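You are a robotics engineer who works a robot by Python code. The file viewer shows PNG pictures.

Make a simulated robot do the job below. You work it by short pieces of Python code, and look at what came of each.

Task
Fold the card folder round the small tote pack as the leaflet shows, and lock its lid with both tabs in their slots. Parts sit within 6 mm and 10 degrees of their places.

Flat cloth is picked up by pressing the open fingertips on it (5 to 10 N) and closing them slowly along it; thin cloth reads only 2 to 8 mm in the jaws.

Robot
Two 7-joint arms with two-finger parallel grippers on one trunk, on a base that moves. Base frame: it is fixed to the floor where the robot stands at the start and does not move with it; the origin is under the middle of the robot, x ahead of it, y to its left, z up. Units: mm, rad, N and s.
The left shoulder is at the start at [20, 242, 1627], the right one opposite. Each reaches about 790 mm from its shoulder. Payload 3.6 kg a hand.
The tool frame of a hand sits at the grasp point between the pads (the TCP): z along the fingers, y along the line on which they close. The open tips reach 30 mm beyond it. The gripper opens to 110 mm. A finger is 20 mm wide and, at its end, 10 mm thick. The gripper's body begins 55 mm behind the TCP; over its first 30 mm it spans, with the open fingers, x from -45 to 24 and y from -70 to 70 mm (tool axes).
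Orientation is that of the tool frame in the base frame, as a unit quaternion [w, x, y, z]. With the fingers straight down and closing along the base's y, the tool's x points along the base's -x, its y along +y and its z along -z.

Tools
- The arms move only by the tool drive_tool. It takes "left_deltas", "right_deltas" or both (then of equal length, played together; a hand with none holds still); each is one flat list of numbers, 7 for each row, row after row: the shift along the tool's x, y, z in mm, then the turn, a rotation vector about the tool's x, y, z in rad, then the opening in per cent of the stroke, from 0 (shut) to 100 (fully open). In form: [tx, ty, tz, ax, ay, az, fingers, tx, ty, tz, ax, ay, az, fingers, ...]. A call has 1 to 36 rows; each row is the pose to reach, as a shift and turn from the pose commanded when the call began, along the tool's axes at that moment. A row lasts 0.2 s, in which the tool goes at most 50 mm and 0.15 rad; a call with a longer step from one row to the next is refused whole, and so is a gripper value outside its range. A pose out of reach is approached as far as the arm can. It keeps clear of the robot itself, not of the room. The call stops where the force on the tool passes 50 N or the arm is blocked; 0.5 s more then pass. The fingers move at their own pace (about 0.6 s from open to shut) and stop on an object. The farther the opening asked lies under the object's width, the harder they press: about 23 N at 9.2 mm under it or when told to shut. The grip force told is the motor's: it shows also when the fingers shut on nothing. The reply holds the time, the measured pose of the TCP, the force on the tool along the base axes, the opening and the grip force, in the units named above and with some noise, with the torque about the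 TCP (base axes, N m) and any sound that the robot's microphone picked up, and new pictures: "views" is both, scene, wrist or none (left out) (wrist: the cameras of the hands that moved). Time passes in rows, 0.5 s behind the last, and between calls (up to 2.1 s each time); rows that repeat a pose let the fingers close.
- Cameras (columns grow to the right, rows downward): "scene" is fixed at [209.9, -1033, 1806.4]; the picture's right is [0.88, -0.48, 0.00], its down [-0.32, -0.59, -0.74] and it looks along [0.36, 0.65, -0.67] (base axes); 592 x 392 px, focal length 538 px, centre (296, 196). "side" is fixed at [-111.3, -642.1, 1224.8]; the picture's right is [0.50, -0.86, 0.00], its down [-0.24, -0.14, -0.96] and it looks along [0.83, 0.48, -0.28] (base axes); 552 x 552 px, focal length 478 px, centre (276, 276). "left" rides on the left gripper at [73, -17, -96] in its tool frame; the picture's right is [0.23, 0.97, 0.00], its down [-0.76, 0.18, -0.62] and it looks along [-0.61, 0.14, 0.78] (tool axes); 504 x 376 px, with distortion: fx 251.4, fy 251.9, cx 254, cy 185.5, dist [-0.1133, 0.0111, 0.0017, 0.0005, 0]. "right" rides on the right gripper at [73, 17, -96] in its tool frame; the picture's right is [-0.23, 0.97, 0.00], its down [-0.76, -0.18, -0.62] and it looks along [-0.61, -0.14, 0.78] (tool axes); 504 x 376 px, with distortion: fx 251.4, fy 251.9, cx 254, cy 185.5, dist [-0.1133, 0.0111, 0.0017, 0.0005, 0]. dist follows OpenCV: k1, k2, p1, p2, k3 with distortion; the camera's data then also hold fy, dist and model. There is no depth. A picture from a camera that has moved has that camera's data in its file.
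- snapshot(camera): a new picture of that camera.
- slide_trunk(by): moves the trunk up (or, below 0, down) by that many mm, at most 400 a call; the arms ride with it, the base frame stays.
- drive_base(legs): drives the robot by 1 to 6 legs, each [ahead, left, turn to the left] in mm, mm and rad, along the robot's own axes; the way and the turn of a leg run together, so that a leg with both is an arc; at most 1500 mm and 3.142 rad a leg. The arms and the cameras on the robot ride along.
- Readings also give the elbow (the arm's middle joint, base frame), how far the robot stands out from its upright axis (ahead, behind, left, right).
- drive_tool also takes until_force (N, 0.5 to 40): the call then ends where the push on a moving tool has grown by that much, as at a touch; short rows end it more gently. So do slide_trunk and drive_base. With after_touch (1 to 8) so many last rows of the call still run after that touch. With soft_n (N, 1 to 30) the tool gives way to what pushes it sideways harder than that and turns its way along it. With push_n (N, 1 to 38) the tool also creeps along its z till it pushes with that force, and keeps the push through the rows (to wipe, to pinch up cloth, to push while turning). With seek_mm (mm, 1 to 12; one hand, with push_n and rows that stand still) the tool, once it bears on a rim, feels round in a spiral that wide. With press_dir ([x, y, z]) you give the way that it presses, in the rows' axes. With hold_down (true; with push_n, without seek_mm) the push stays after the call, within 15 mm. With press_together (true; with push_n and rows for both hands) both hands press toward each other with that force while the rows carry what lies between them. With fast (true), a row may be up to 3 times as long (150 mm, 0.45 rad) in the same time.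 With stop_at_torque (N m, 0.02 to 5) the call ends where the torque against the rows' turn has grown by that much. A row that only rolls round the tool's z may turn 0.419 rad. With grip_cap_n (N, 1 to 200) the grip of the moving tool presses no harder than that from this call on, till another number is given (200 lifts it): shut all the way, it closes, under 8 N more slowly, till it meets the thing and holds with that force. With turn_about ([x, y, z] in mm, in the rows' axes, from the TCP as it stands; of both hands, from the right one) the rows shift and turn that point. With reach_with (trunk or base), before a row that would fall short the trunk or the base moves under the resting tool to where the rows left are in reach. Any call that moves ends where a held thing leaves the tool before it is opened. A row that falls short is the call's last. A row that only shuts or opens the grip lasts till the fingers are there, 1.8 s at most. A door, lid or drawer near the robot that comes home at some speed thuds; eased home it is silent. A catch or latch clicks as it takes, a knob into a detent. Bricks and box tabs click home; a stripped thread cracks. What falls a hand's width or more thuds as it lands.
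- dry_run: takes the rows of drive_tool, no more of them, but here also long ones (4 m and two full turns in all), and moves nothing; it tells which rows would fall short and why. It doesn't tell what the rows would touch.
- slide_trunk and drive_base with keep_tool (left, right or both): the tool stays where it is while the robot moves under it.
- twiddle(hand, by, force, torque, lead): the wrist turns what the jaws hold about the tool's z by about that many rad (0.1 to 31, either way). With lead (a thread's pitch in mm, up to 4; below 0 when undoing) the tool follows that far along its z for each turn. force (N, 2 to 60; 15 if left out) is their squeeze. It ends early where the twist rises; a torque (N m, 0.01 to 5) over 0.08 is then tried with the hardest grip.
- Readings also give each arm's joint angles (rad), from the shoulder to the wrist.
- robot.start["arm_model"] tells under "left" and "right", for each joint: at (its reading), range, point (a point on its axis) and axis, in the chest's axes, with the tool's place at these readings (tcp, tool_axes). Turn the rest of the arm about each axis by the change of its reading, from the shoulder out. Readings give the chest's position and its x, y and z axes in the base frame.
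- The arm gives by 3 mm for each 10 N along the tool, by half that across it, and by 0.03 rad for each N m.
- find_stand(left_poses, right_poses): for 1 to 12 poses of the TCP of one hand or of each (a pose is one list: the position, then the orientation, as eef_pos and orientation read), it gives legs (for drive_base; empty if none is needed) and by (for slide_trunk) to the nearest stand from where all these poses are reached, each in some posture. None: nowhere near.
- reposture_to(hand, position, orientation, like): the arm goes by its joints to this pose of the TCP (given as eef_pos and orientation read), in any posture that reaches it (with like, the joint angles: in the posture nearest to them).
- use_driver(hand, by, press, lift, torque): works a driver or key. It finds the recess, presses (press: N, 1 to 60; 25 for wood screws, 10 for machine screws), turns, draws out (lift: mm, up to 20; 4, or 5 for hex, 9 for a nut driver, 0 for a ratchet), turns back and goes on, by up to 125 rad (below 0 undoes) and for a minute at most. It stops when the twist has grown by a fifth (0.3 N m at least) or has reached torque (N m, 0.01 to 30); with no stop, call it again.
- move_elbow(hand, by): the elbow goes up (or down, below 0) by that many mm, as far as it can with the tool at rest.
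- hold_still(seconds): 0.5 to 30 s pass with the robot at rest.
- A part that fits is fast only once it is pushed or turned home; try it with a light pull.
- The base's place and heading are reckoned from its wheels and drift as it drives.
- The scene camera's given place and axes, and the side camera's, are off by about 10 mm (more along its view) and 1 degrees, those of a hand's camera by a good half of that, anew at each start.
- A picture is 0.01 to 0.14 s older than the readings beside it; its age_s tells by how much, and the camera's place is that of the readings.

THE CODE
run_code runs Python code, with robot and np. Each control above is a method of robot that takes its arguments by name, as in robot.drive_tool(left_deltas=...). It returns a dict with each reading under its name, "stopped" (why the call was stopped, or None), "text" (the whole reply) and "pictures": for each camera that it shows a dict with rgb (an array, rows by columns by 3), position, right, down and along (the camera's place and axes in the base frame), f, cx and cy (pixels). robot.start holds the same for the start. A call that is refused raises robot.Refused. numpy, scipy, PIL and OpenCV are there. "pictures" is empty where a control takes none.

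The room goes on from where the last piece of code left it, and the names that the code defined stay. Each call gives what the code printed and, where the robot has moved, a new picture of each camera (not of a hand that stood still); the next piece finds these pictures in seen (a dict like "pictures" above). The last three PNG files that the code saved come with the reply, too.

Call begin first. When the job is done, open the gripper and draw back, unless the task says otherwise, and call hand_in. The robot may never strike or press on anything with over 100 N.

Request:
begin()

```text
The code runs in /workdir/runs/start0.
t: 0.0
left_eef_pos: [400.8, 91.9, 1170.6]
left_orientation: [0.0, 0.0, 1.0, -0.001]
left_wrist_force: [0.3, -0.1, -0.3]
left_wrist_torque: [0.01, -0.02, -0.01]
left_grip_width: 110.4
left_finger_force: 0.0
left_joint angles: [0.291, -0.091, -0.384, 1.447, 0.791, -2.18, 1.162]
left_elbow: [134.8, 200.3, 1341.2]
right_eef_pos: [363.3, -306.3, 1135.4]
right_orientation: [0.0, 0.0, 1.0, 0.0]
right_wrist_force: [0.6, 0.5, 0.2]
right_wrist_torque: [-0.03, 0.0, 0.01]
right_grip_width: 109.8
right_finger_force: 0.0
right_joint angles: [0.119, -0.082, 0.293, 1.6, 2.32, 2.087, 2.136]
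right_elbow: [87.6, -225.6, 1323.3]
trunk travel left (down, up): [-740.0, 23.0]
robot x, y, heading: [-2.7, -1.1, 0.001]
stands out: [458.0, 278.0, 300.0, 376.0]
chest position: [1.2, -0.2, 1625.1]
chest axes: [[1.0, 0.0, -0.0003], [0.0, 1.0, 0.0001], [0.0003, -0.0001, 1.0]]
at 0 s; pictures: scene, right, left, side
```

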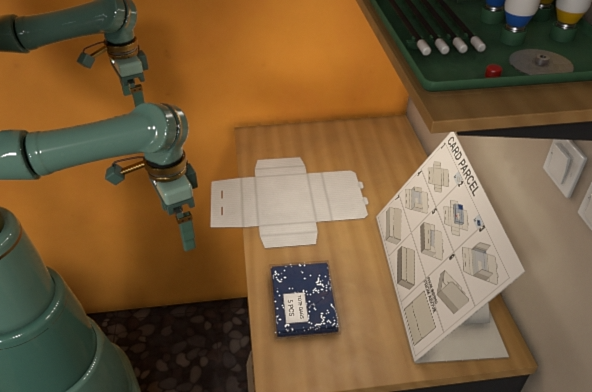

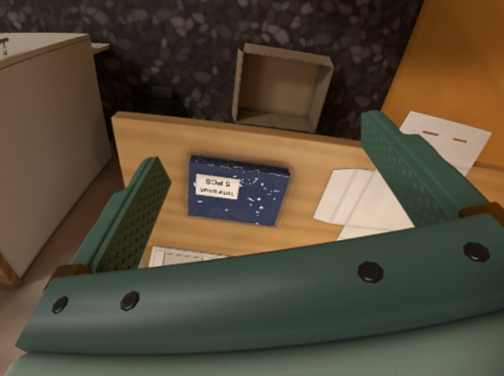

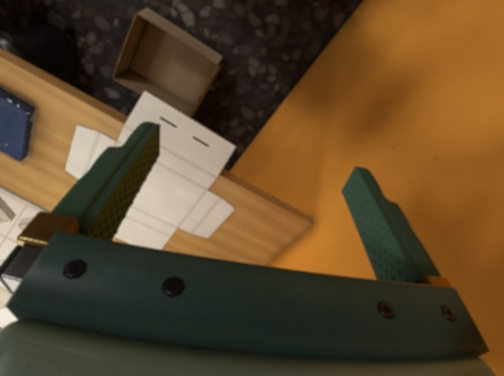

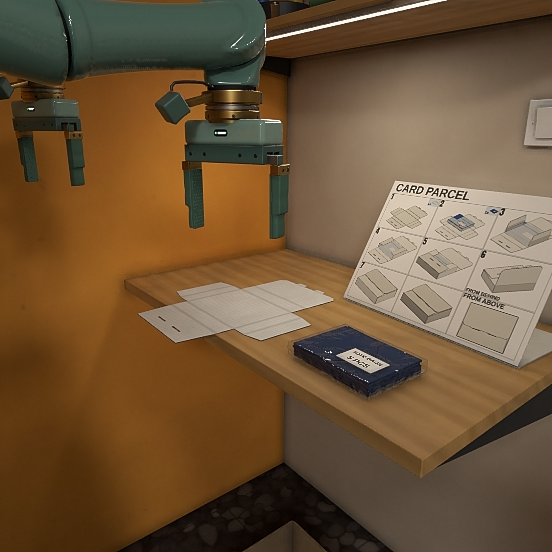

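```python
from PIL import Image
import cv2, os
print(robot.start.keys())
P=robot.start['pictures']
for k,v in P.items():
    print(k,{a:(b if a!='rgb' else b.shape) for a,b in v.items()})
print(robot.start['arm_model'])
def crop(pic,box,s,name):
    im=Image.fromarray(pic['rgb']).crop(box)
    im=im.resize((int(im.width*s),int(im.height*s)),Image.LANCZOS)
    im.save(name)
crop(P['side'],(335,170,552,380),5,'a.png')
crop(P['scene'],(360,120,540,380),4,'b.png')
crop(P['scene'],(190,140,390,350),5,'c.png')
```

```text
dict_keys(['stopped', 'text', 't', 'left_eef_pos', 'left_orientation', 'left_wrist_force', 'left_wrist_torque', 'left_grip_width', 'left_finger_force', 'left_joint angles', 'left_elbow', 'right_eef_pos', 'right_orientation', 'right_wrist_force', 'right_wrist_torque', 'right_grip_width', 'right_finger_force', 'right_joint angles', 'right_elbow', 'trunk travel left (down, up)', 'robot x, y, heading', 'stands out', 'chest position', 'chest axes', 'pictures', 'arm_model'])
scene {'position': array([  209.9, -1033. ,  1806.4]), 'right': array([ 0.8758, -0.4827,  0.    ]), 'down': array([-0.3232, -0.5864, -0.7428]), 'along': array([ 0.3586,  0.6505, -0.6695]), 'f': 538.5, 'cx': 296.0, 'cy': 196.0, 'age_s': 0.046, 'rgb': (392, 592, 3)}
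right {'position': array([ 289.6, -289.1, 1232. ]), 'right': array([0.2266, 0.974 , 0.0018]), 'down': array([ 0.7613, -0.1783,  0.6234]), 'along': array([ 0.6075, -0.14  , -0.7818]), 'f': 251.4, 'cx': 254.0, 'cy': 185.5, 'fy': 251.9, 'dist': array([-0.1133,  0.0111,  0.0017,  0.0005,  0.    ]), 'model': 'radial', 'age_s': 0.027, 'rgb': (376, 504, 3)}
left {'position': array([ 328.2,   74.2, 1266.5]), 'right': array([-0.2268,  0.9739,  0.0024]), 'down': array([0.7629, 0.1761, 0.6221]), 'along': array([ 0.6054,  0.1429, -0.7829]), 'f': 251.4, 'cx': 254.0, 'cy': 185.5, 'fy': 251.9, 'dist': array([-0.1133,  0.0111,  0.0017,  0.0005,  0.    ]), 'model': 'radial', 'age_s': 0.031, 'rgb': (376, 504, 3)}
side {'position': array([-111.3, -642.1, 1224.8]), 'right': array([ 0.5039, -0.8638,  0.    ]), 'down': array([-0.238 , -0.1388, -0.9613]), 'along': array([ 0.8303,  0.4844, -0.2755]), 'f': 477.5, 'cx': 276.0, 'cy': 276.0, 'age_s': 0.028, 'rgb': (552, 552, 3)}
{'left': {'at': [0.29112, -0.09146, -0.3838, 1.44723, 0.79116, -2.18009, 1.16256], 'range': [[-1.15192, 2.96706], [-0.40143, 2.56563], [-2.56563, 2.56563], [0.03491, 2.51327], [-2.86234, 2.86234], [-2.86234, 2.86234], [-3.00197, 3.00197]], 'point': [[19.5, 173.8, 0.2], [19.5, 241.8, 0.2], [46.3, 233.3, -89.0], [134.4, 202.4, -288.6], [223.1, 166.0, -300.8], [400.7, 91.3, -265.7], [400.7, 91.3, -320.7]], 'axis': [[0.0, -1.0, 0.0001], [0.9578, 0.0, 0.2873], [-0.2861, 0.0914, 0.9538], [-0.383, -0.9234, -0.0264], [-0.9069, 0.3813, -0.1793], [-0.7949, -0.3439, 0.4998], [-0.0004, -0.0001, 1.0]], 'slides': [False, False, False, False, False, False, False], 'tcp': [400.8, 91.3, -455.7], 'tool_axes': [[-1.0, -0.0001, -0.0004], [-0.0001, 1.0, 0.0001], [0.0004, 0.0001, -1.0]]}, 'right': {'at': [0.11903, -0.08133, 0.29234, 1.60117, 2.31954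, 2.08759, 2.13558], 'range': [[-1.15192, 2.96706], [-0.40143, 2.56563], [-2.56563, 2.56563], [0.03491, 2.51327], [-2.86234, 2.86234], [-2.86234, 2.86234], [-3.00197, 3.00197]], 'point': [[19.5, -173.6, 0.3], [19.5, -241.6, 0.3], [30.6, -234.0, -92.4], [84.3, -224.6, -305.8], [176.1, -249.2, -323.5], [362.1, -305.9, -299.9], [362.1, -305.9, -354.9]], 'axis': [[0.0, -1.0, 0.0001], [-0.9929, 0.0, -0.119], [0.1186, 0.0812, -0.9896], [-0.2769, -0.9544, -0.1115], [0.9495, -0.2896, 0.1207], [0.7317, 0.4637, -0.4997], [0.0005, 0.0004, -1.0]], 'slides': [False, False, False, False, False, False, False], 'tcp': [362.2, -305.9, -489.9], 'tool_axes': [[-1.0, -0.0001, -0.0005], [-0.0001, 1.0, 0.0004], [0.0005, 0.0004, -1.0]]}}
at 0 s; pictures: a.png, b.png, c.png
```

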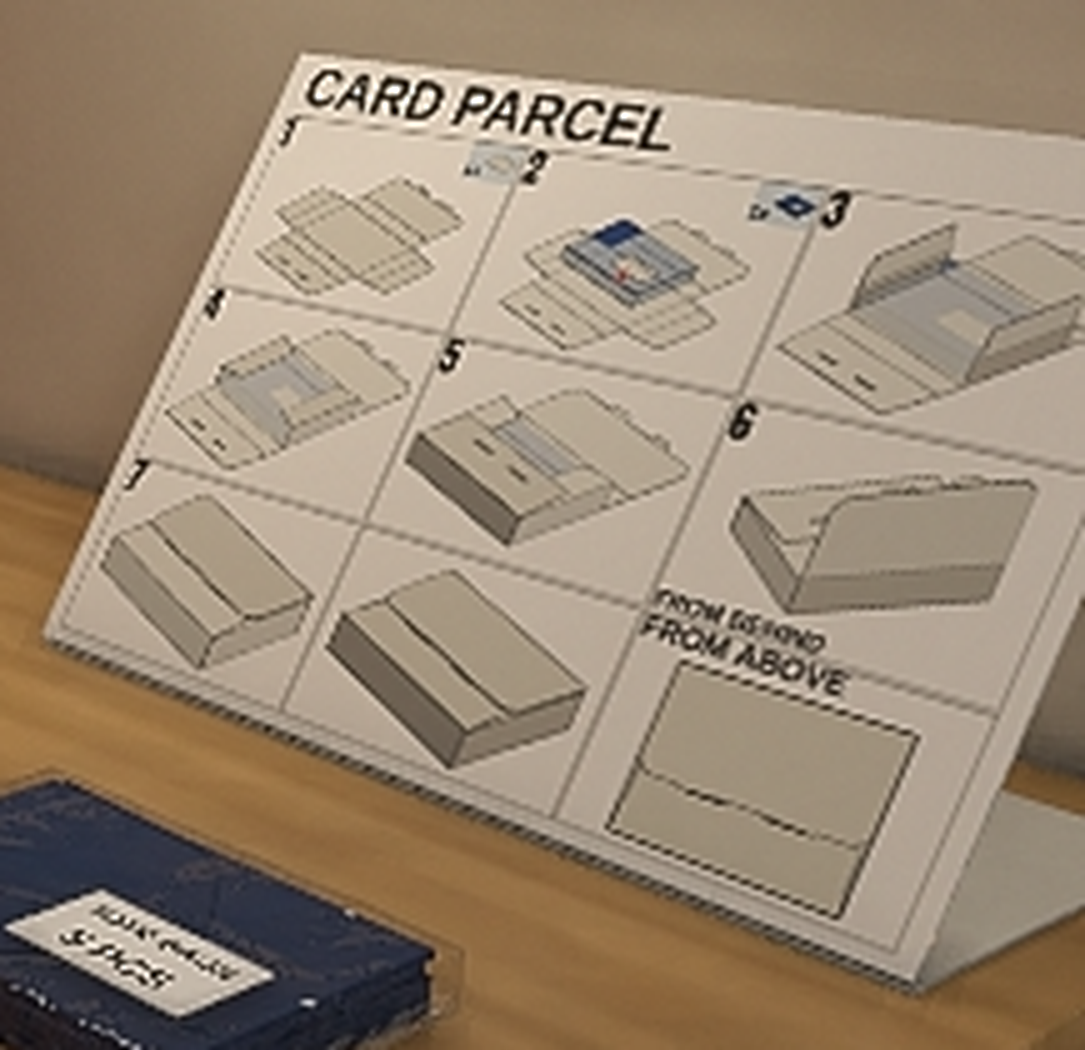

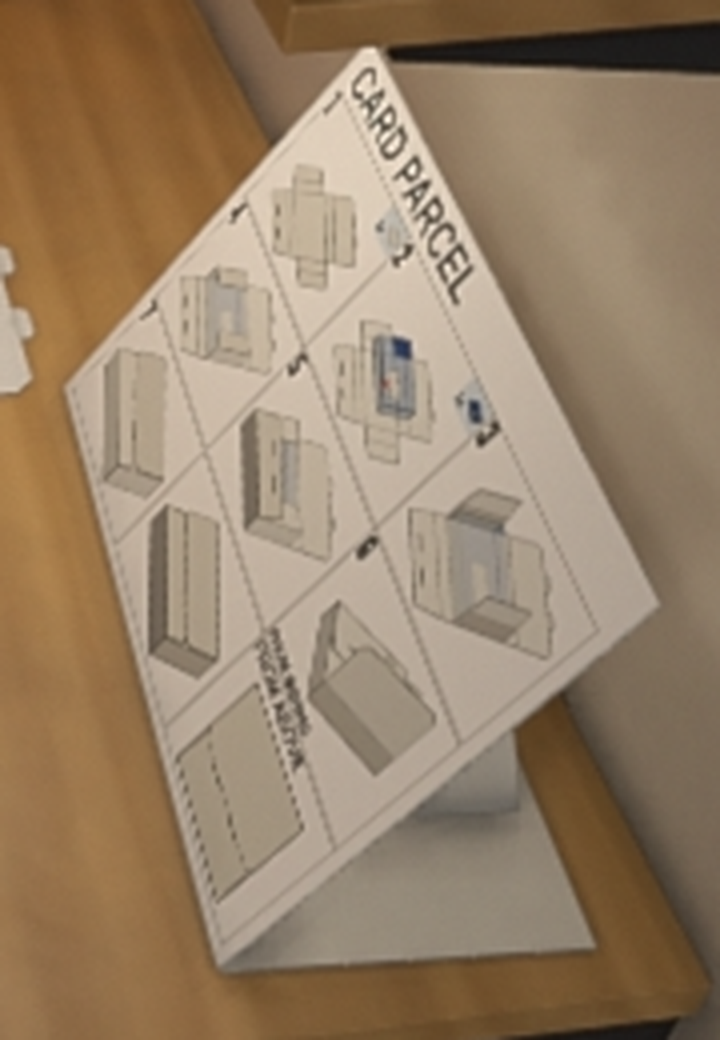

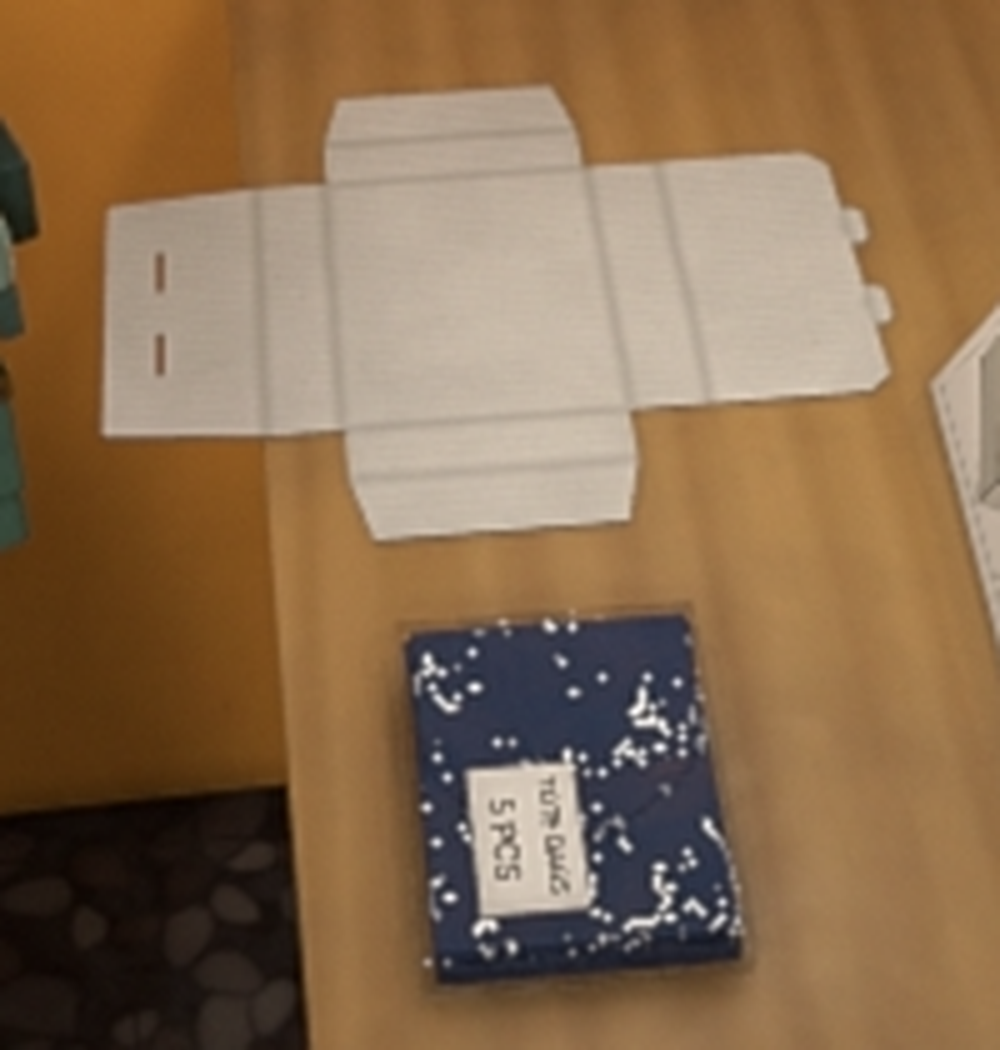

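```python
from scipy.spatial.transform import Rotation as R
np.set_printoptions(precision=1,suppress=True,linewidth=160)
def ray(pic,u,v):
    fx=pic['f'];fy=pic.get('fy',fx)
    if 'dist' in pic:
        K=np.array([[fx,0,pic['cx']],[0,fy,pic['cy']],[0,0,1.]])
        x,y=cv2.undistortPointsIter(np.array([[[u,v]]],float),K,np.array(pic['dist'],float),None,None,(3,50,1e-9))[0,0]
    else:
        x=(u-pic['cx'])/fx;y=(v-pic['cy'])/fy
    d=np.array(pic['right'])*x+np.array(pic['down'])*y+np.array(pic['along'])
    return np.array(pic['position'],float),d/np.linalg.norm(d)
def proj(pic,X):
    X=np.atleast_2d(np.array(X,float))-pic['position']
    z=X@pic['along'];x=X@pic['right']/z;y=X@pic['down']/z
    if 'dist' in pic:
        k1,k2,p1,p2,k3=pic['dist'];r2=x*x+y*y
        s=1+k1*r2+k2*r2*r2+k3*r2**3
        x,y=x*s+2*p1*x*y+p2*(r2+2*x*x),y*s+p1*(r2+2*y*y)+2*p2*x*y
    return np.stack([x*pic['f']+pic['cx'],y*pic.get('fy',pic['f'])+pic['cy']],1)
def onz(pic,u,v,z):
    o,d=ray(pic,u,v);return o+d*(z-o[2])/d[2]
def tri(obs):
    A=np.zeros((3,3));b=np.zeros(3);rs=[]
    for pic,u,v in obs:
        o,d=ray(pic,u,v);M=np.eye(3)-np.outer(d,d);A+=M;b+=M@o;rs.append((o,M))
    X=np.linalg.solve(A,b)
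    return X,[round(float(np.linalg.norm(M@(X-o))),1) for o,M in rs]
crop(P['side'],(120,260,440,420),4,'a.png')
crop(P['right'],(100,90,504,290),3,'b.png')
crop(P['left'],(0,60,330,280),4,'c.png')
```

```text
at 0 s; pictures: a.png, b.png, c.png
```

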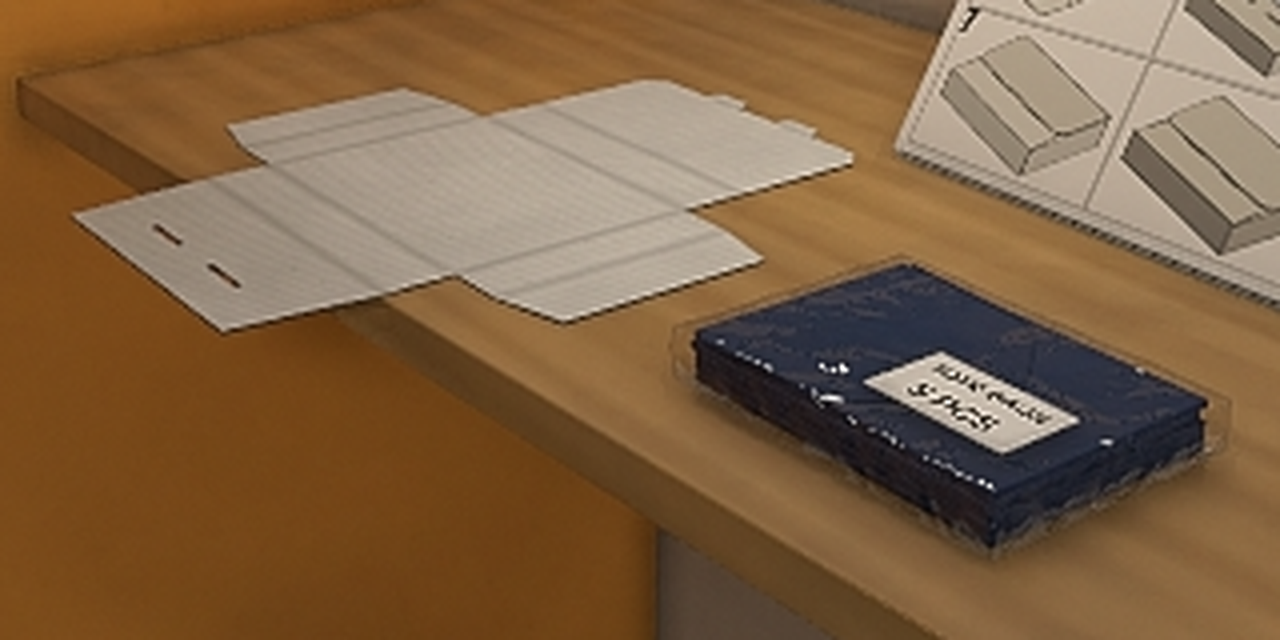

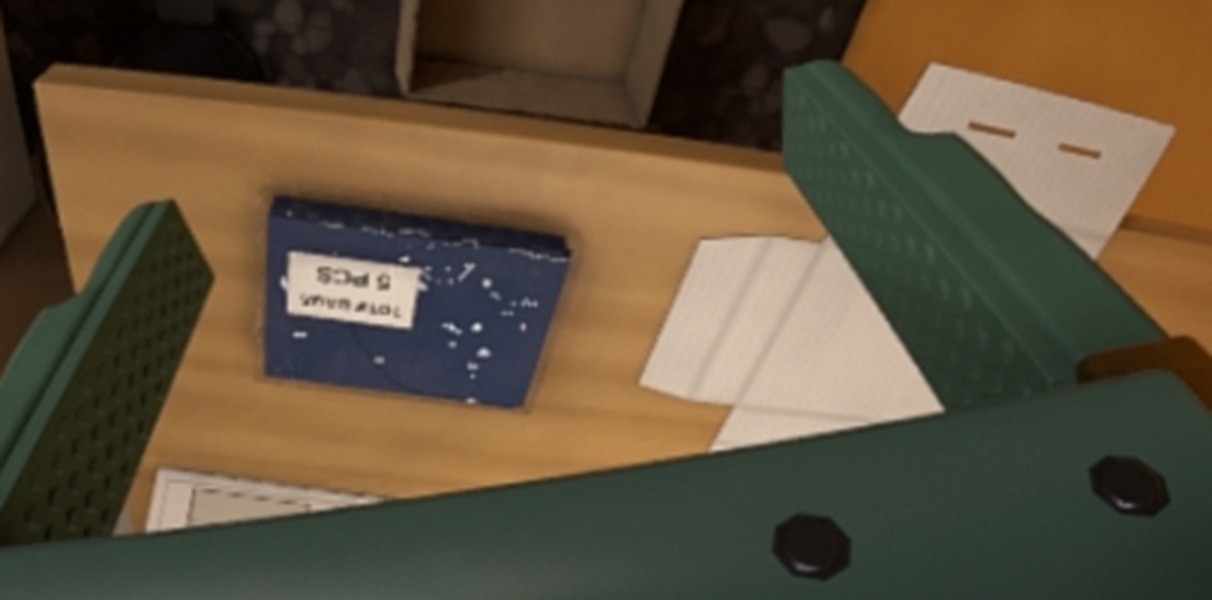

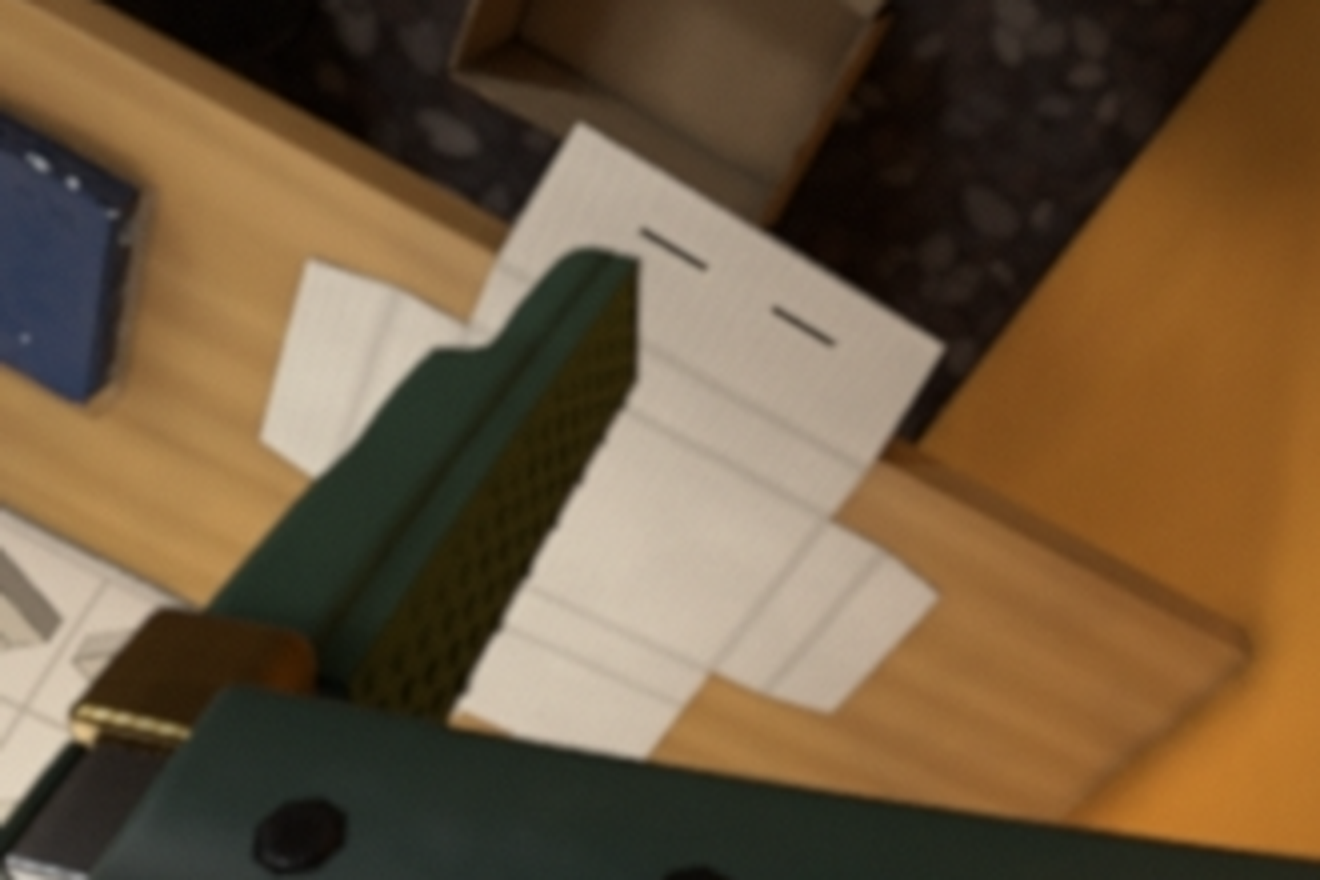

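```python
def sc(x,y): return (P['scene'],190+x/5-.5,140+y/5-.5)
def sd(x,y): return (P['side'],120+x/4-.5,260+y/4-.5)
def rr(x,y): return (P['right'],100+x/3-.5,90+y/3-.5)
def ll(x,y): return (P['left'],x/4-.5,60+y/4-.5)
pts={'slotflap L':[sc(108,209),sd(73,215),rr(1175,127),ll(946,346)],
'slotflap R':[sc(104,435),sd(225,331),rr(932,63),ll(581,121)],
'Rflap near':[sc(375,540),sd(565,322),rr(700,240),ll(309,259)],
'Rflap far':[sc(632,519),sd(763,260),rr(640,383),ll(260,438)],
'Lflap near':[sc(338,101),sd(228,126),ll(939,597)],
'Lflap far':[sc(551,85),sd(405,89),ll(832,711)],
'base nL':[sc(326,184),sd(268,163),ll(831,519)],
'base fL':[sc(584,167),sd(483,117),ll(712,673)],
'base nR':[sc(345,431),sd(456,275)],
'base fR':[sc(632,409),sd(690,210),rr(732,405)],
'pack nL':[sc(405,636),sd(693,335),rr(570,253)],
'pack fL':[sc(686,616),sd(908,262),rr(525,407)],
'pack nR':[sc(433,962),sd(995,497),rr(270,215)],
'pack fR':[sc(742,940),sd(1207,403),rr(265,375)],
'table corner L':[(P['scene'],234,127),sd(18,78),ll(1250,655)],
}
for k,o in pts.items():
    print(k,*tri(o))
    h=[a for a in o if 'dist' in a[0]]
    if len(h)==2: print('    hands',*tri(h))
```

```text
slotflap L [557.2  87.  856.9] [23.1, 14.6, 4.2, 8.8]
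    hands [560.9  95.5 854.3] [1.8, 1.8]
slotflap R [488.7 -78.9 854.3] [19.2, 14.0, 4.8, 5.7]
    hands [489.6 -73.2 853.9] [0.7, 0.7]
Rflap near [ 577.3 -209.9  854.4] [18.9, 13.8, 3.8, 5.0]
    hands [ 580.1 -205.9  853.1] [0.2, 0.2]
Rflap far [ 691.6 -257.3  855.6] [19.6, 13.9, 4.7, 3.9]
    hands [ 692.9 -253.2  856.4] [1.1, 1.1]
Lflap near [709.8 110.7 859.6] [23.9, 15.3, 10.8]
Lflap far [823.8  63.7 859.4] [23.1, 16.3, 9.7]
base nL [671.5  46.6 857.7] [22.6, 16.2, 9.2]
base fL [805.1 -10.3 858.4] [23.0, 15.6, 9.6]
base nR [ 577.3 -159.5  873.3] [13.3, 13.3]
base fR [ 720.9 -199.5  864.9] [18.8, 11.3, 9.2]
pack nL [ 548.7 -293.6  881.3] [16.4, 10.8, 7.4]
pack fL [ 668.1 -342.7  881.9] [18.7, 12.0, 8.9]
pack nR [ 484.9 -452.   877.9] [16.5, 11.6, 6.8]
pack fR [ 600.2 -501.6  878.5] [18.3, 12.8, 6.6]
table corner L [714.  292.6 862.4] [24.7, 14.6, 12.1]
at 0 s; pictures: none, as the robot has not moved
```

```python
th=np.radians(-23)
def T(X,th=th):
    X=np.array(X);return np.array([X[0]*np.cos(th)+X[1]*np.sin(th),-X[0]*np.sin(th)+X[1]*np.cos(th),X[2]])
for n,o in {'box a':[(P['right'],245,44),(P['left'],147,9)],'box b':[(P['right'],334,57),(P['left'],223,56)],'box c':[(P['right'],233,122),(P['left'],113,78)],
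 'leaf TL':[(P['scene'],453,132),(P['side'],395,181)],'leaf BL':[(P['scene'],376,217),(P['side'],344,297)],'leaf BR':[(P['scene'],415,362),(P['side'],518,367)],
 'table back L':[(P['scene'],407,115),(P['side'],286,249)],
 }.items():
    X,r=tri(o);print(n,X,T(X),r)
print('table R corner',T(onz(P['right'],112,118,853)), T(onz(P['side'],421,459,853)))
print('table edge',T(onz(P['right'],350,148,853)),T(onz(P['left'],312,223,853)))
for k,o in pts.items():
    h=[a for a in o if 'dist' in a[0]]
    for a in h: print(k,T(onz(*a,878 if 'pack' in k else 854)))
# shelf front edge in side/scene
print(ray(P['side'],292,60),ray(P['scene'],432,119),ray(P['scene'],355,0))
crop(P['side'],(230,0,552,200),3,'a.png')
crop(P['scene'],(330,0,592,200),4,'b.png')
```

```text
box a [ 450.3 -364.8   27.5] [ 557.1 -159.8   27.5] [0.2, 0.2]
box b [567.9  -5.1 100.5] [524.8 217.2 100.5] [1.7, 1.7]
box c [ 767.9 -504.3   82.2] [ 903.9 -164.1   82.2] [3.8, 3.8]
leaf TL [ 982.9 -331.6 1124.2] [1034.3   78.8 1124.2] [15.5, 15.5]
leaf BL [ 848.9 -272.5  874.8] [887.9  80.9 874.8] [15.0, 15.0]
leaf BR [ 689.6 -638.3  864.6] [ 884.2 -318.1  864.6] [13.4, 13.4]
table back L [1199.5   65.8  874.4] [1078.4  529.3  874.4] [21.4, 21.4]
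table R corner [ 576.6 -356.2  853. ] [ 584.5 -343.5  853. ]
table edge [565.5  51.2 853. ] [548.8 571.5 853. ]
slotflap L [477.3 305.9 854. ]
slotflap L [481.  307.7 854. ]
slotflap R [478.6 123.5 854. ]
slotflap R [480.  124.1 854. ]
Rflap near [614.1  36.8 854. ]
Rflap near [613.4  37.5 854. ]
Rflap far [740.5  39.4 854. ]
Rflap far [737.9  36.9 854. ]
Lflap near [617.8 393.8 854. ]
Lflap far [741.  393.6 854. ]
base nL [604.  315.9 854. ]
base fL [754.3 316.4 854. ]
base fR [751.8 115.9 854. ]
pack nL [621.4 -47.4 878. ]
pack fL [753.4 -44.1 878. ]
pack nR [ 624.4 -220.   878. ]
pack fR [ 753.  -221.7  878. ]
table corner L [548.7 571.2 854. ]
(array([-111.3, -642.1, 1224.8]), array([0.9, 0.5, 0.1])) (array([  209.9, -1033. ,  1806.4]), array([ 0.6,  0.6, -0.5])) (array([  209.9, -1033. ,  1806.4]), array([ 0.5,  0.8, -0.4]))
at 0 s; pictures: a.png, b.png
```

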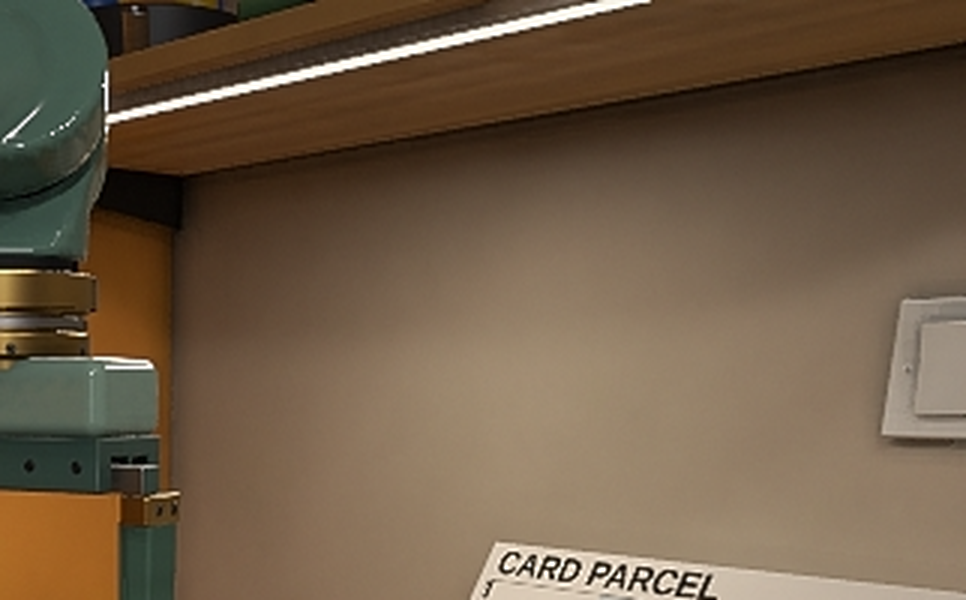

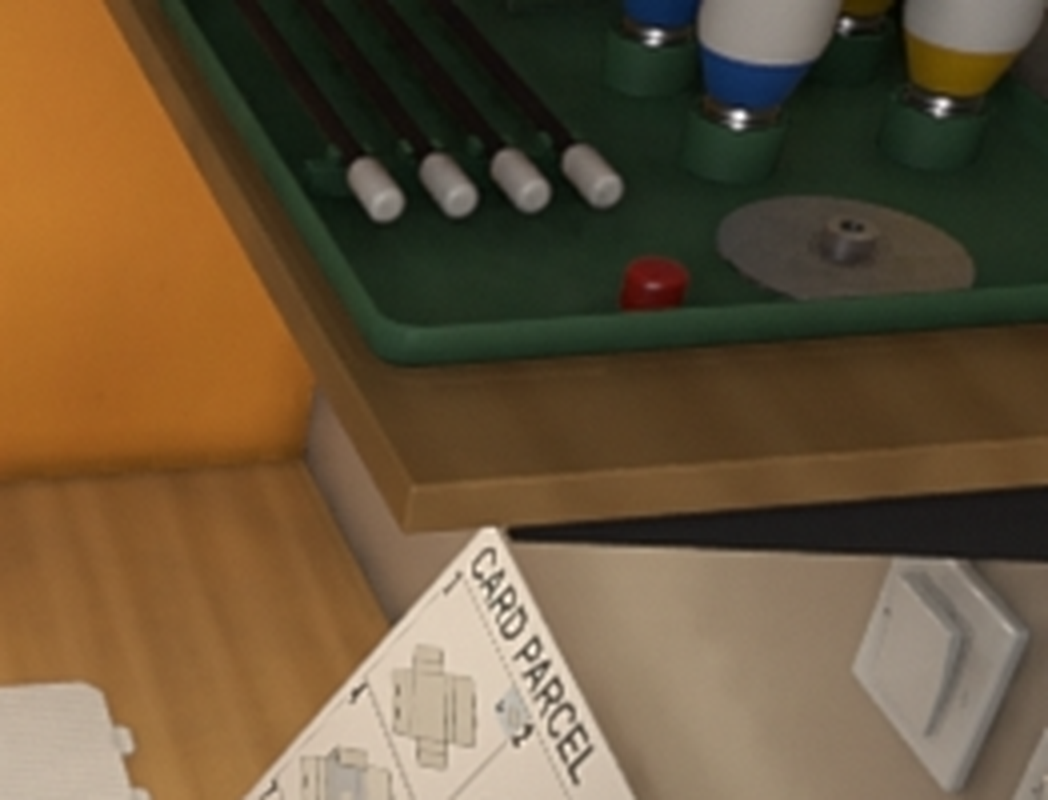

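```python
RW=R.from_euler('z',th).as_matrix()   # W->base
def W2B(p): return RW@np.array(p,float)
def B2W(p): return RW.T@np.array(p,float)
last={}
def upd(r):
    global last
    last=r; return r
def q2R(q): return R.from_quat([q[1],q[2],q[3],q[0]]).as_matrix()
def R2q(M):
    x,y,z,w=R.from_matrix(M).as_quat(); return [w,x,y,z]
def meas(h,r=None):
    r=r or last
    return B2W(r[h+'_eef_pos']), RW.T@q2R(r[h+'_orientation'])
def status(r=None,hs=('left','right')):
    r=r or last
    for h in hs:
        if h+'_eef_pos' not in r: continue
        p,M=meas(h,r)
        print(h,'p',p,'z',np.round(M[:,2],2).tolist(),'y',np.round(M[:,1],2).tolist(),'F',B2W(r[h+'_wrist_force']),'g',r[h+'_grip_width'],r[h+'_finger_force'],'elb',B2W(r[h+'_elbow']).round())
    if r.get('stopped'): print('STOPPED',r['stopped'])
r=upd(robot.drive_base(legs=[[146,36,0],[0,0,-0.401]]))
print(r['text']);status()
```

```text
t: 3.3
left_eef_pos: [551.2, -39.6, 1169.0]
left_orientation: [0.0, 0.205, 0.979, 0.0]
left_wrist_force: [0.1, 0.6, 0.4]
left_wrist_torque: [0.0, 0.03, 0.02]
left_grip_width: 110.4
left_finger_force: 0.0
left_joint angles: [0.291, -0.093, -0.384, 1.445, 0.791, -2.18, 1.162]
left_elbow: [351.4, 168.6, 1340.1]
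right_eef_pos: [354.9, -389.0, 1135.5]
right_orientation: [0.0, 0.204, 0.979, 0.002]
right_wrist_force: [-0.6, -0.5, 0.8]
right_wrist_torque: [-0.01, 0.03, -0.04]
right_grip_width: 109.8
right_finger_force: 0.0
right_joint angles: [0.119, -0.082, 0.293, 1.602, 2.32, 2.087, 2.135]
right_elbow: [133.0, -203.3, 1323.9]
trunk travel left (down, up): [-740.0, 23.0]
robot x, y, heading: [147.9, 36.9, -0.411]
stands out: [458.0, 310.0, 299.0, 376.0]
chest position: [145.2, 36.8, 1626.2]
chest axes: [[0.9165, -0.4, -0.0002], [0.4, 0.9165, 0.0004], [0.0001, -0.0004, 1.0]]
left p [ 522.9  178.9 1169. ] z [0.0, 0.0, -1.0] y [0.01, 1.0, 0.0] F [-0.1  0.6  0.4] g 110.4 0.0 elb [ 258.  293. 1340.]
right p [ 478.7 -219.4 1135.5] z [-0.0, 0.0, -1.0] y [0.01, 1.0, 0.0] F [-0.4 -0.7  0.8] g 109.8 0.0 elb [ 202. -135. 1324.]
at 3 s; pictures: scene, right, left, side
```

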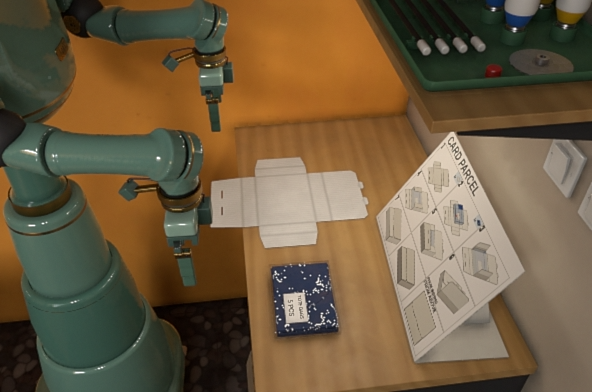

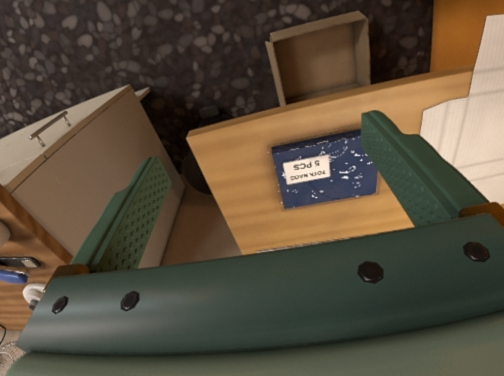

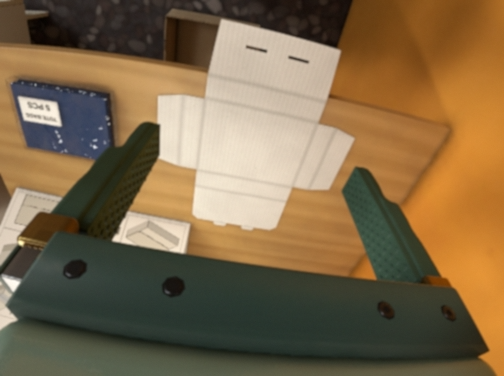

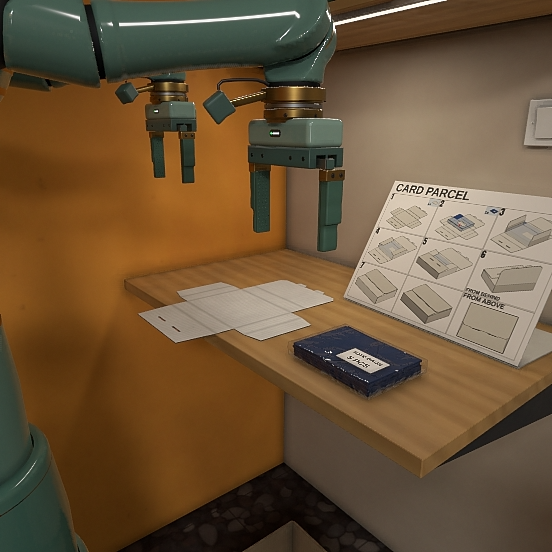

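```python
R0=np.array([[-1,0,0],[0,1,0],[0,0,-1.]])
def Rx(a): return R.from_euler('x',a,degrees=True).as_matrix()
def Ry(a): return R.from_euler('y',a,degrees=True).as_matrix()
def Rz(a): return R.from_euler('z',a,degrees=True).as_matrix()
def D(yaw=0,fwd=0,side=0,spin=0):
    # fingers down; spin about own axis, tilt forward(+u) by fwd, tilt toward +v by side, then yaw
    return Rz(yaw)@Rx(side)@Ry(-fwd)@Rz(spin)@R0
cmd={};grip={'left':100,'right':100}
def sync(h=None):
    for k in ([h] if h else ['left','right']): cmd[k]=meas(k)
def interp(a,b,n):
    rv=R.from_matrix(a[1].T@b[1]).as_rotvec()
    return [(a[0]+(b[0]-a[0])*i/n, a[1]@R.from_rotvec(rv*i/n).as_matrix()) for i in range(1,n+1)]
def nsteps(a,b,step,rs):
    return max(1,int(np.ceil(max(np.linalg.norm(b[0]-a[0])/step,R.from_matrix(a[1].T@b[1]).magnitude()/rs)-1e-6)))
def rows_of(h,poses,gs):
    p0,M0=cmd[h];out=[]
    for (p,M),g in zip(poses,gs):
        out+=list(M0.T@(p-p0))+list(R.from_matrix(M0.T@M).as_rotvec())+[float(g)]
    return [float(x) for x in out]
log=[]
def play(L=None,Rr=None,gl=None,gr=None,views='none',quiet=False,**kw):
    # L, Rr: lists of poses (W); equal length if both
    n=len(L or Rr);r=None
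    for s in range(0,n,36):
        a={}
        for h,ps,g in (('left',L,gl),('right',Rr,gr)):
            if ps:
                g=grip[h] if g is None else g
                gs=list(g) if hasattr(g,'__len__') else [g]*n
                a[h+'_deltas']=rows_of(h,ps[s:s+36],gs[s:s+36]);grip[h]=gs[s:s+36][-1]
        r=upd(robot.drive_tool(views=views,**a,**kw));log.append(r['text'])
        for h,ps in (('left',L),('right',Rr)):
            if ps:
                cmd[h]=ps[s:s+36][-1]
                if r['stopped'] or any(k in kw for k in('push_n','soft_n')): sync(h)
        if r['stopped']: break
    if not quiet:
        status(r,[h for h,ps in (('left',L),('right',Rr)) if ps])
        for ln in r['text'].split('\n'):
            if not ln.startswith(('left_','right_','t:','trunk travel','robot x','stands out','chest ')): print('  >',ln)
    return r
def path(h,wps,step=40,rs=0.12):
    a=cmd[h];out=[]
    for w in wps:
        if isinstance(w,tuple) and len(w)==2: b=(np.array(w[0],float) if w[0] is not None else a[0], w[1] if w[1] is not None else a[1])
        else: b=(np.array(w,float),a[1])
        out+=interp(a,b,nsteps(a,b,step,rs));a=b
    return out
def go(h,*wps,g=None,step=40,rs=0.12,hold=0,**kw):
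    ps=path(h,wps,step,rs);ps+=[ps[-1]]*hold
    return play(L=ps,gl=g,**kw) if h=='left' else play(Rr=ps,gr=g,**kw)
def go2(l,r_,gl=None,gr=None,step=40,rs=0.12,hold=0,**kw):
    def nb(h,w):
        if isinstance(w,tuple) and len(w)==2: return (np.array(w[0],float),w[1])
        return (np.array(w,float),cmd[h][1])
    bl,br=nb('left',l),nb('right',r_)
    n=max(nsteps(cmd['left'],bl,step,rs),nsteps(cmd['right'],br,step,rs))
    L=interp(cmd['left'],bl,n);Rr=interp(cmd['right'],br,n)
    return play(L+[L[-1]]*hold,Rr+[Rr[-1]]*hold,gl,gr,**kw)
def dry(h,*wps):
    ps=path(h,wps,100,0.4)[:36]
    r=robot.dry_run(**{h+'_deltas':rows_of(h,ps,[grip[h]]*len(ps))});print(r['text']);return r
def toW(pic):
    q=dict(pic)
    for k in('position','right','down','along'): q[k]=B2W(pic[k])
    return q
def snap(c):
    r=robot.snapshot(camera=c);return toW(r['pictures'][c])
r=upd(robot.slide_trunk(by=-280,keep_tool='both'))
print(r['text']);status();sync()
```

```text
t: 4.3
left_eef_pos: [551.3, -39.2, 1169.0]
left_orientation: [0.0, 0.205, 0.979, 0.0]
left_wrist_force: [0.0, -0.3, 0.2]
left_wrist_torque: [-0.02, 0.01, -0.02]
left_grip_width: 110.4
left_finger_force: 0.0
left_joint angles: [0.288, -0.113, -0.358, 1.489, 0.812, -2.257, 1.187]
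left_elbow: [347.3, 163.6, 1327.4]
left hand out of reach, approached as far as the arm can: row 1
right_eef_pos: [354.7, -388.7, 1135.6]
right_orientation: [0.0, 0.204, 0.979, 0.001]
right_wrist_force: [0.8, -0.1, 0.0]
right_wrist_torque: [-0.01, 0.02, 0.0]
right_grip_width: 109.8
right_finger_force: 0.0
right_joint angles: [0.115, -0.065, 0.271, 1.649, 2.292, 2.166, 2.107]
right_elbow: [133.2, -207.4, 1305.8]
trunk travel left (down, up): [-723.0, 40.0]
robot x, y, heading: [147.9, 36.9, -0.411]
stands out: [458.0, 310.0, 301.0, 376.0]
chest position: [146.2, 37.1, 1611.6]
chest axes: [[0.9166, -0.3997, -0.0007], [0.3997, 0.9166, 0.0], [0.0006, -0.0002, 1.0]]
left p [ 522.8  179.3 1169. ] z [0.0, 0.0, -1.0] y [0.01, 1.0, 0.0] F [ 0.1 -0.3  0.2] g 110.4 0.0 elb [ 256.  286. 1327.]
right p [ 478.4 -219.2 1135.6] z [-0.0, 0.0, -1.0] y [0.01, 1.0, 0.0] F [0.8 0.2 0. ] g 109.8 0.0 elb [ 204. -139. 1306.]
at 4 s; pictures: scene, side
```

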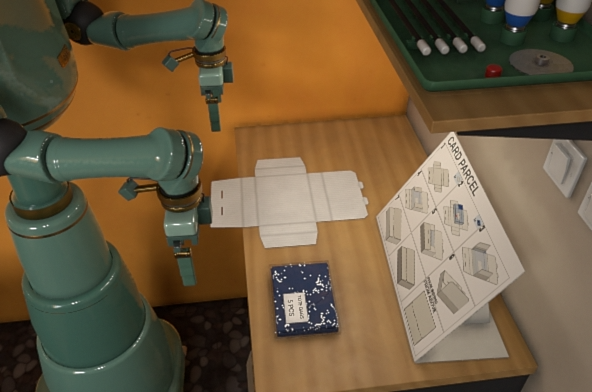

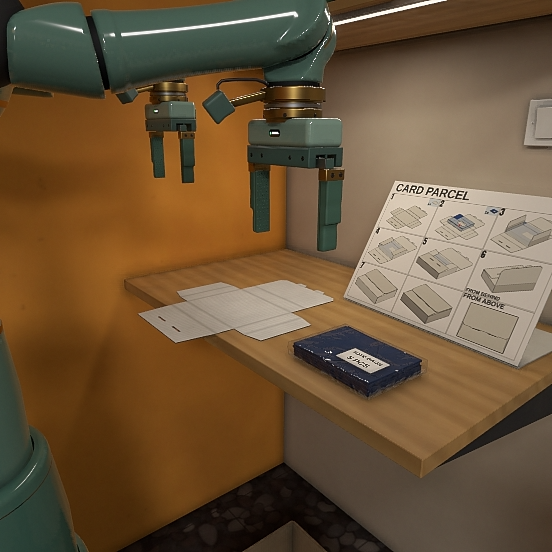

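```python
r=upd(robot.slide_trunk(by=-160))
print(r['text']);status();sync()
AM=robot.start['arm_model']
def fk(h,q):
    m=AM[h];Rm=np.eye(3);t=np.zeros(3);pts=[]
    for i in range(7):
        ax=np.array(m['axis'][i]);ax/=np.linalg.norm(ax);p=np.array(m['point'][i])
        pts.append(Rm@p+t)
        Ri=R.from_rotvec(ax*(q[i]-m['at'][i])).as_matrix()
        t=Rm@(p-Ri@p)+t;Rm=Rm@Ri
    return Rm@np.array(m['tcp'])+t, Rm@np.array(m['tool_axes']).T, np.array(pts)
def chest(r=None):
    r=r or last
    return B2W(r['chest position']), RW.T@np.array(r['chest axes']).T
def fkW(h,q,ch=None):
    c,C=ch or chest();p,M,pts=fk(h,q);return c+C@p,C@M,c+pts@C.T
for h in('left','right'): print(fkW(h,last[h+'_joint angles']))
print(chest())
```

```text
t: 6.8
left_eef_pos: [550.6, -38.1, 1010.5]
left_orientation: [0.0, 0.204, 0.979, 0.0]
left_wrist_force: [-0.3, 0.1, 0.1]
left_wrist_torque: [0.03, 0.02, 0.03]
left_grip_width: 110.4
left_finger_force: 0.0
left_joint angles: [0.283, -0.12, -0.351, 1.515, 0.812, -2.279, 1.194]
left_elbow: [346.9, 161.9, 1160.5]
right_eef_pos: [355.8, -386.6, 976.3]
right_orientation: [0.0, 0.204, 0.979, 0.0]
right_wrist_force: [0.1, 1.1, 0.0]
right_wrist_torque: [-0.02, 0.01, 0.01]
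right_grip_width: 109.8
right_finger_force: 0.1
right_joint angles: [0.115, -0.063, 0.267, 1.672, 2.285, 2.185, 2.096]
right_elbow: [131.0, -207.2, 1146.9]
trunk travel left (down, up): [-563.0, 200.0]
robot x, y, heading: [147.9, 36.9, -0.411]
stands out: [457.0, 310.0, 301.0, 376.0]
chest position: [150.3, 37.0, 1450.7]
chest axes: [[0.9166, -0.3997, -0.0123], [0.3998, 0.9166, 0.0], [0.0112, -0.0049, 0.9999]]
left p [ 521.7  180.1 1010.5] z [0.0, 0.0, -1.0] y [0.01, 1.0, 0.0] F [-0.3 -0.   0.1] g 110.4 0.0 elb [ 256.  285. 1160.]
right p [ 478.6 -216.8  976.3] z [0.0, 0.0, -1.0] y [0.01, 1.0, 0.0] F [-0.3  1.1  0. ] g 109.8 0.1 elb [ 202. -140. 1147.]
(array([ 520.7,  180.1, 1010.7]), array([[-1.,  0., -0.],
       [ 0.,  1., -0.],
       [ 0., -0., -1.]]), array([[ 145.1,  266.4, 1450.7],
       [ 145.8,  334.4, 1450.7],
       [ 170.6,  323. , 1361.2],
       [ 254.3,  286. , 1160.8],
       [ 343.9,  250.2, 1154.3],
       [ 520.9,  180.4, 1200.7],
       [ 520.8,  180.3, 1145.7]]))
(array([ 478.8, -216.7,  977.4]), array([[-1.,  0.,  0.],
       [ 0.,  1., -0.],
       [-0., -0., -1.]]), array([[ 141.7,  -81. , 1450.8],
       [ 141. , -149. , 1450.8],
       [ 150.7, -143.2, 1357.8],
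       [ 201.2, -137.6, 1143.5],
       [ 293.9, -162.2, 1131.7],
       [ 478.7, -216.5, 1167.4],
       [ 478.7, -216.6, 1112.4]]))
(array([ 123.9,   92.8, 1450.7]), array([[ 1.,  0.,  0.],
       [-0.,  1., -0.],
       [-0.,  0.,  1.]]))
at 7 s; pictures: scene, right, left, side
```

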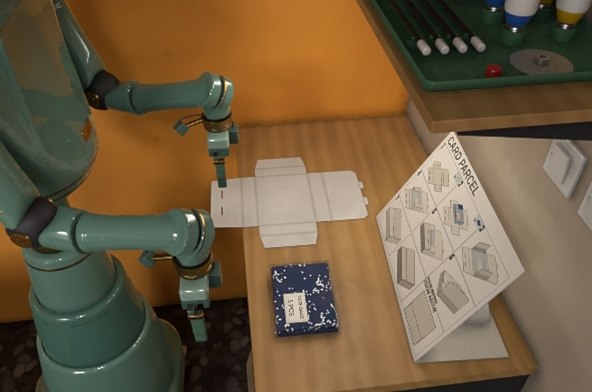

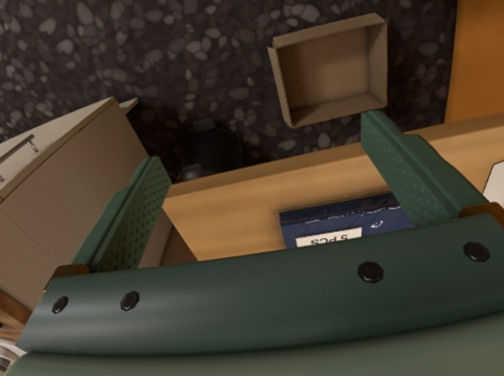

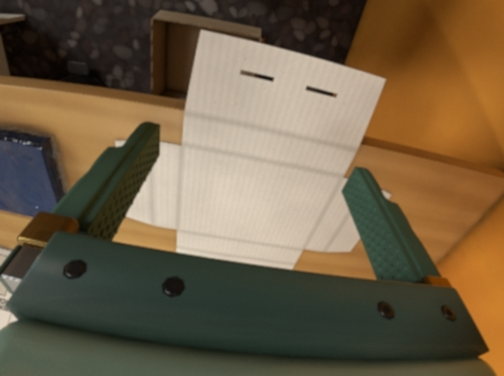

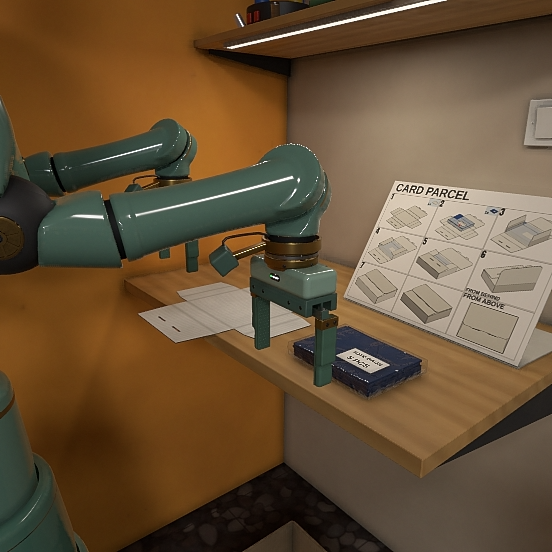

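```python
S1={k:toW(v) for k,v in seen.items()}
P0={k:toW(v) for k,v in P.items()}
print(tri([(P0['right'],245,44),(S1['right'],273,37)]))
print(tri([(P0['right'],334,57),(S1['right'],387,19)]))
print(tri([(P0['right'],316,132),(S1['right'],386,110)]))
print(tri([(P0['right'],233,122),(S1['right'],291,127)]))
go('right',([440,-200,1060],D(fwd=-25)))
pic=snap('right');Image.fromarray(pic['rgb']).resize((1008,752)).save('a.png');pb=pic
```

```text
(array([ 537. , -161.4,  122.4]), [6.6, 6.6])
(array([514.2, 156.7, 281.5]), [11.3, 11.3])
(array([881. , 239.1, 117.7]), [9.3, 9.3])
(array([ 892.9, -160. ,  103.2]), [5.9, 5.9])
right p [ 441.5 -200.  1057.6] z [-0.42, -0.0, -0.91] y [-0.0, 1.0, -0.0] F [-0.2 -0.7  0.4] g 109.8 0.0 elb [ 259. -323. 1218.]
  > right joints allow a turn about the tool's z of: [0.524, -5.411]
at 8 s; pictures: scene, right, side, a.png
```

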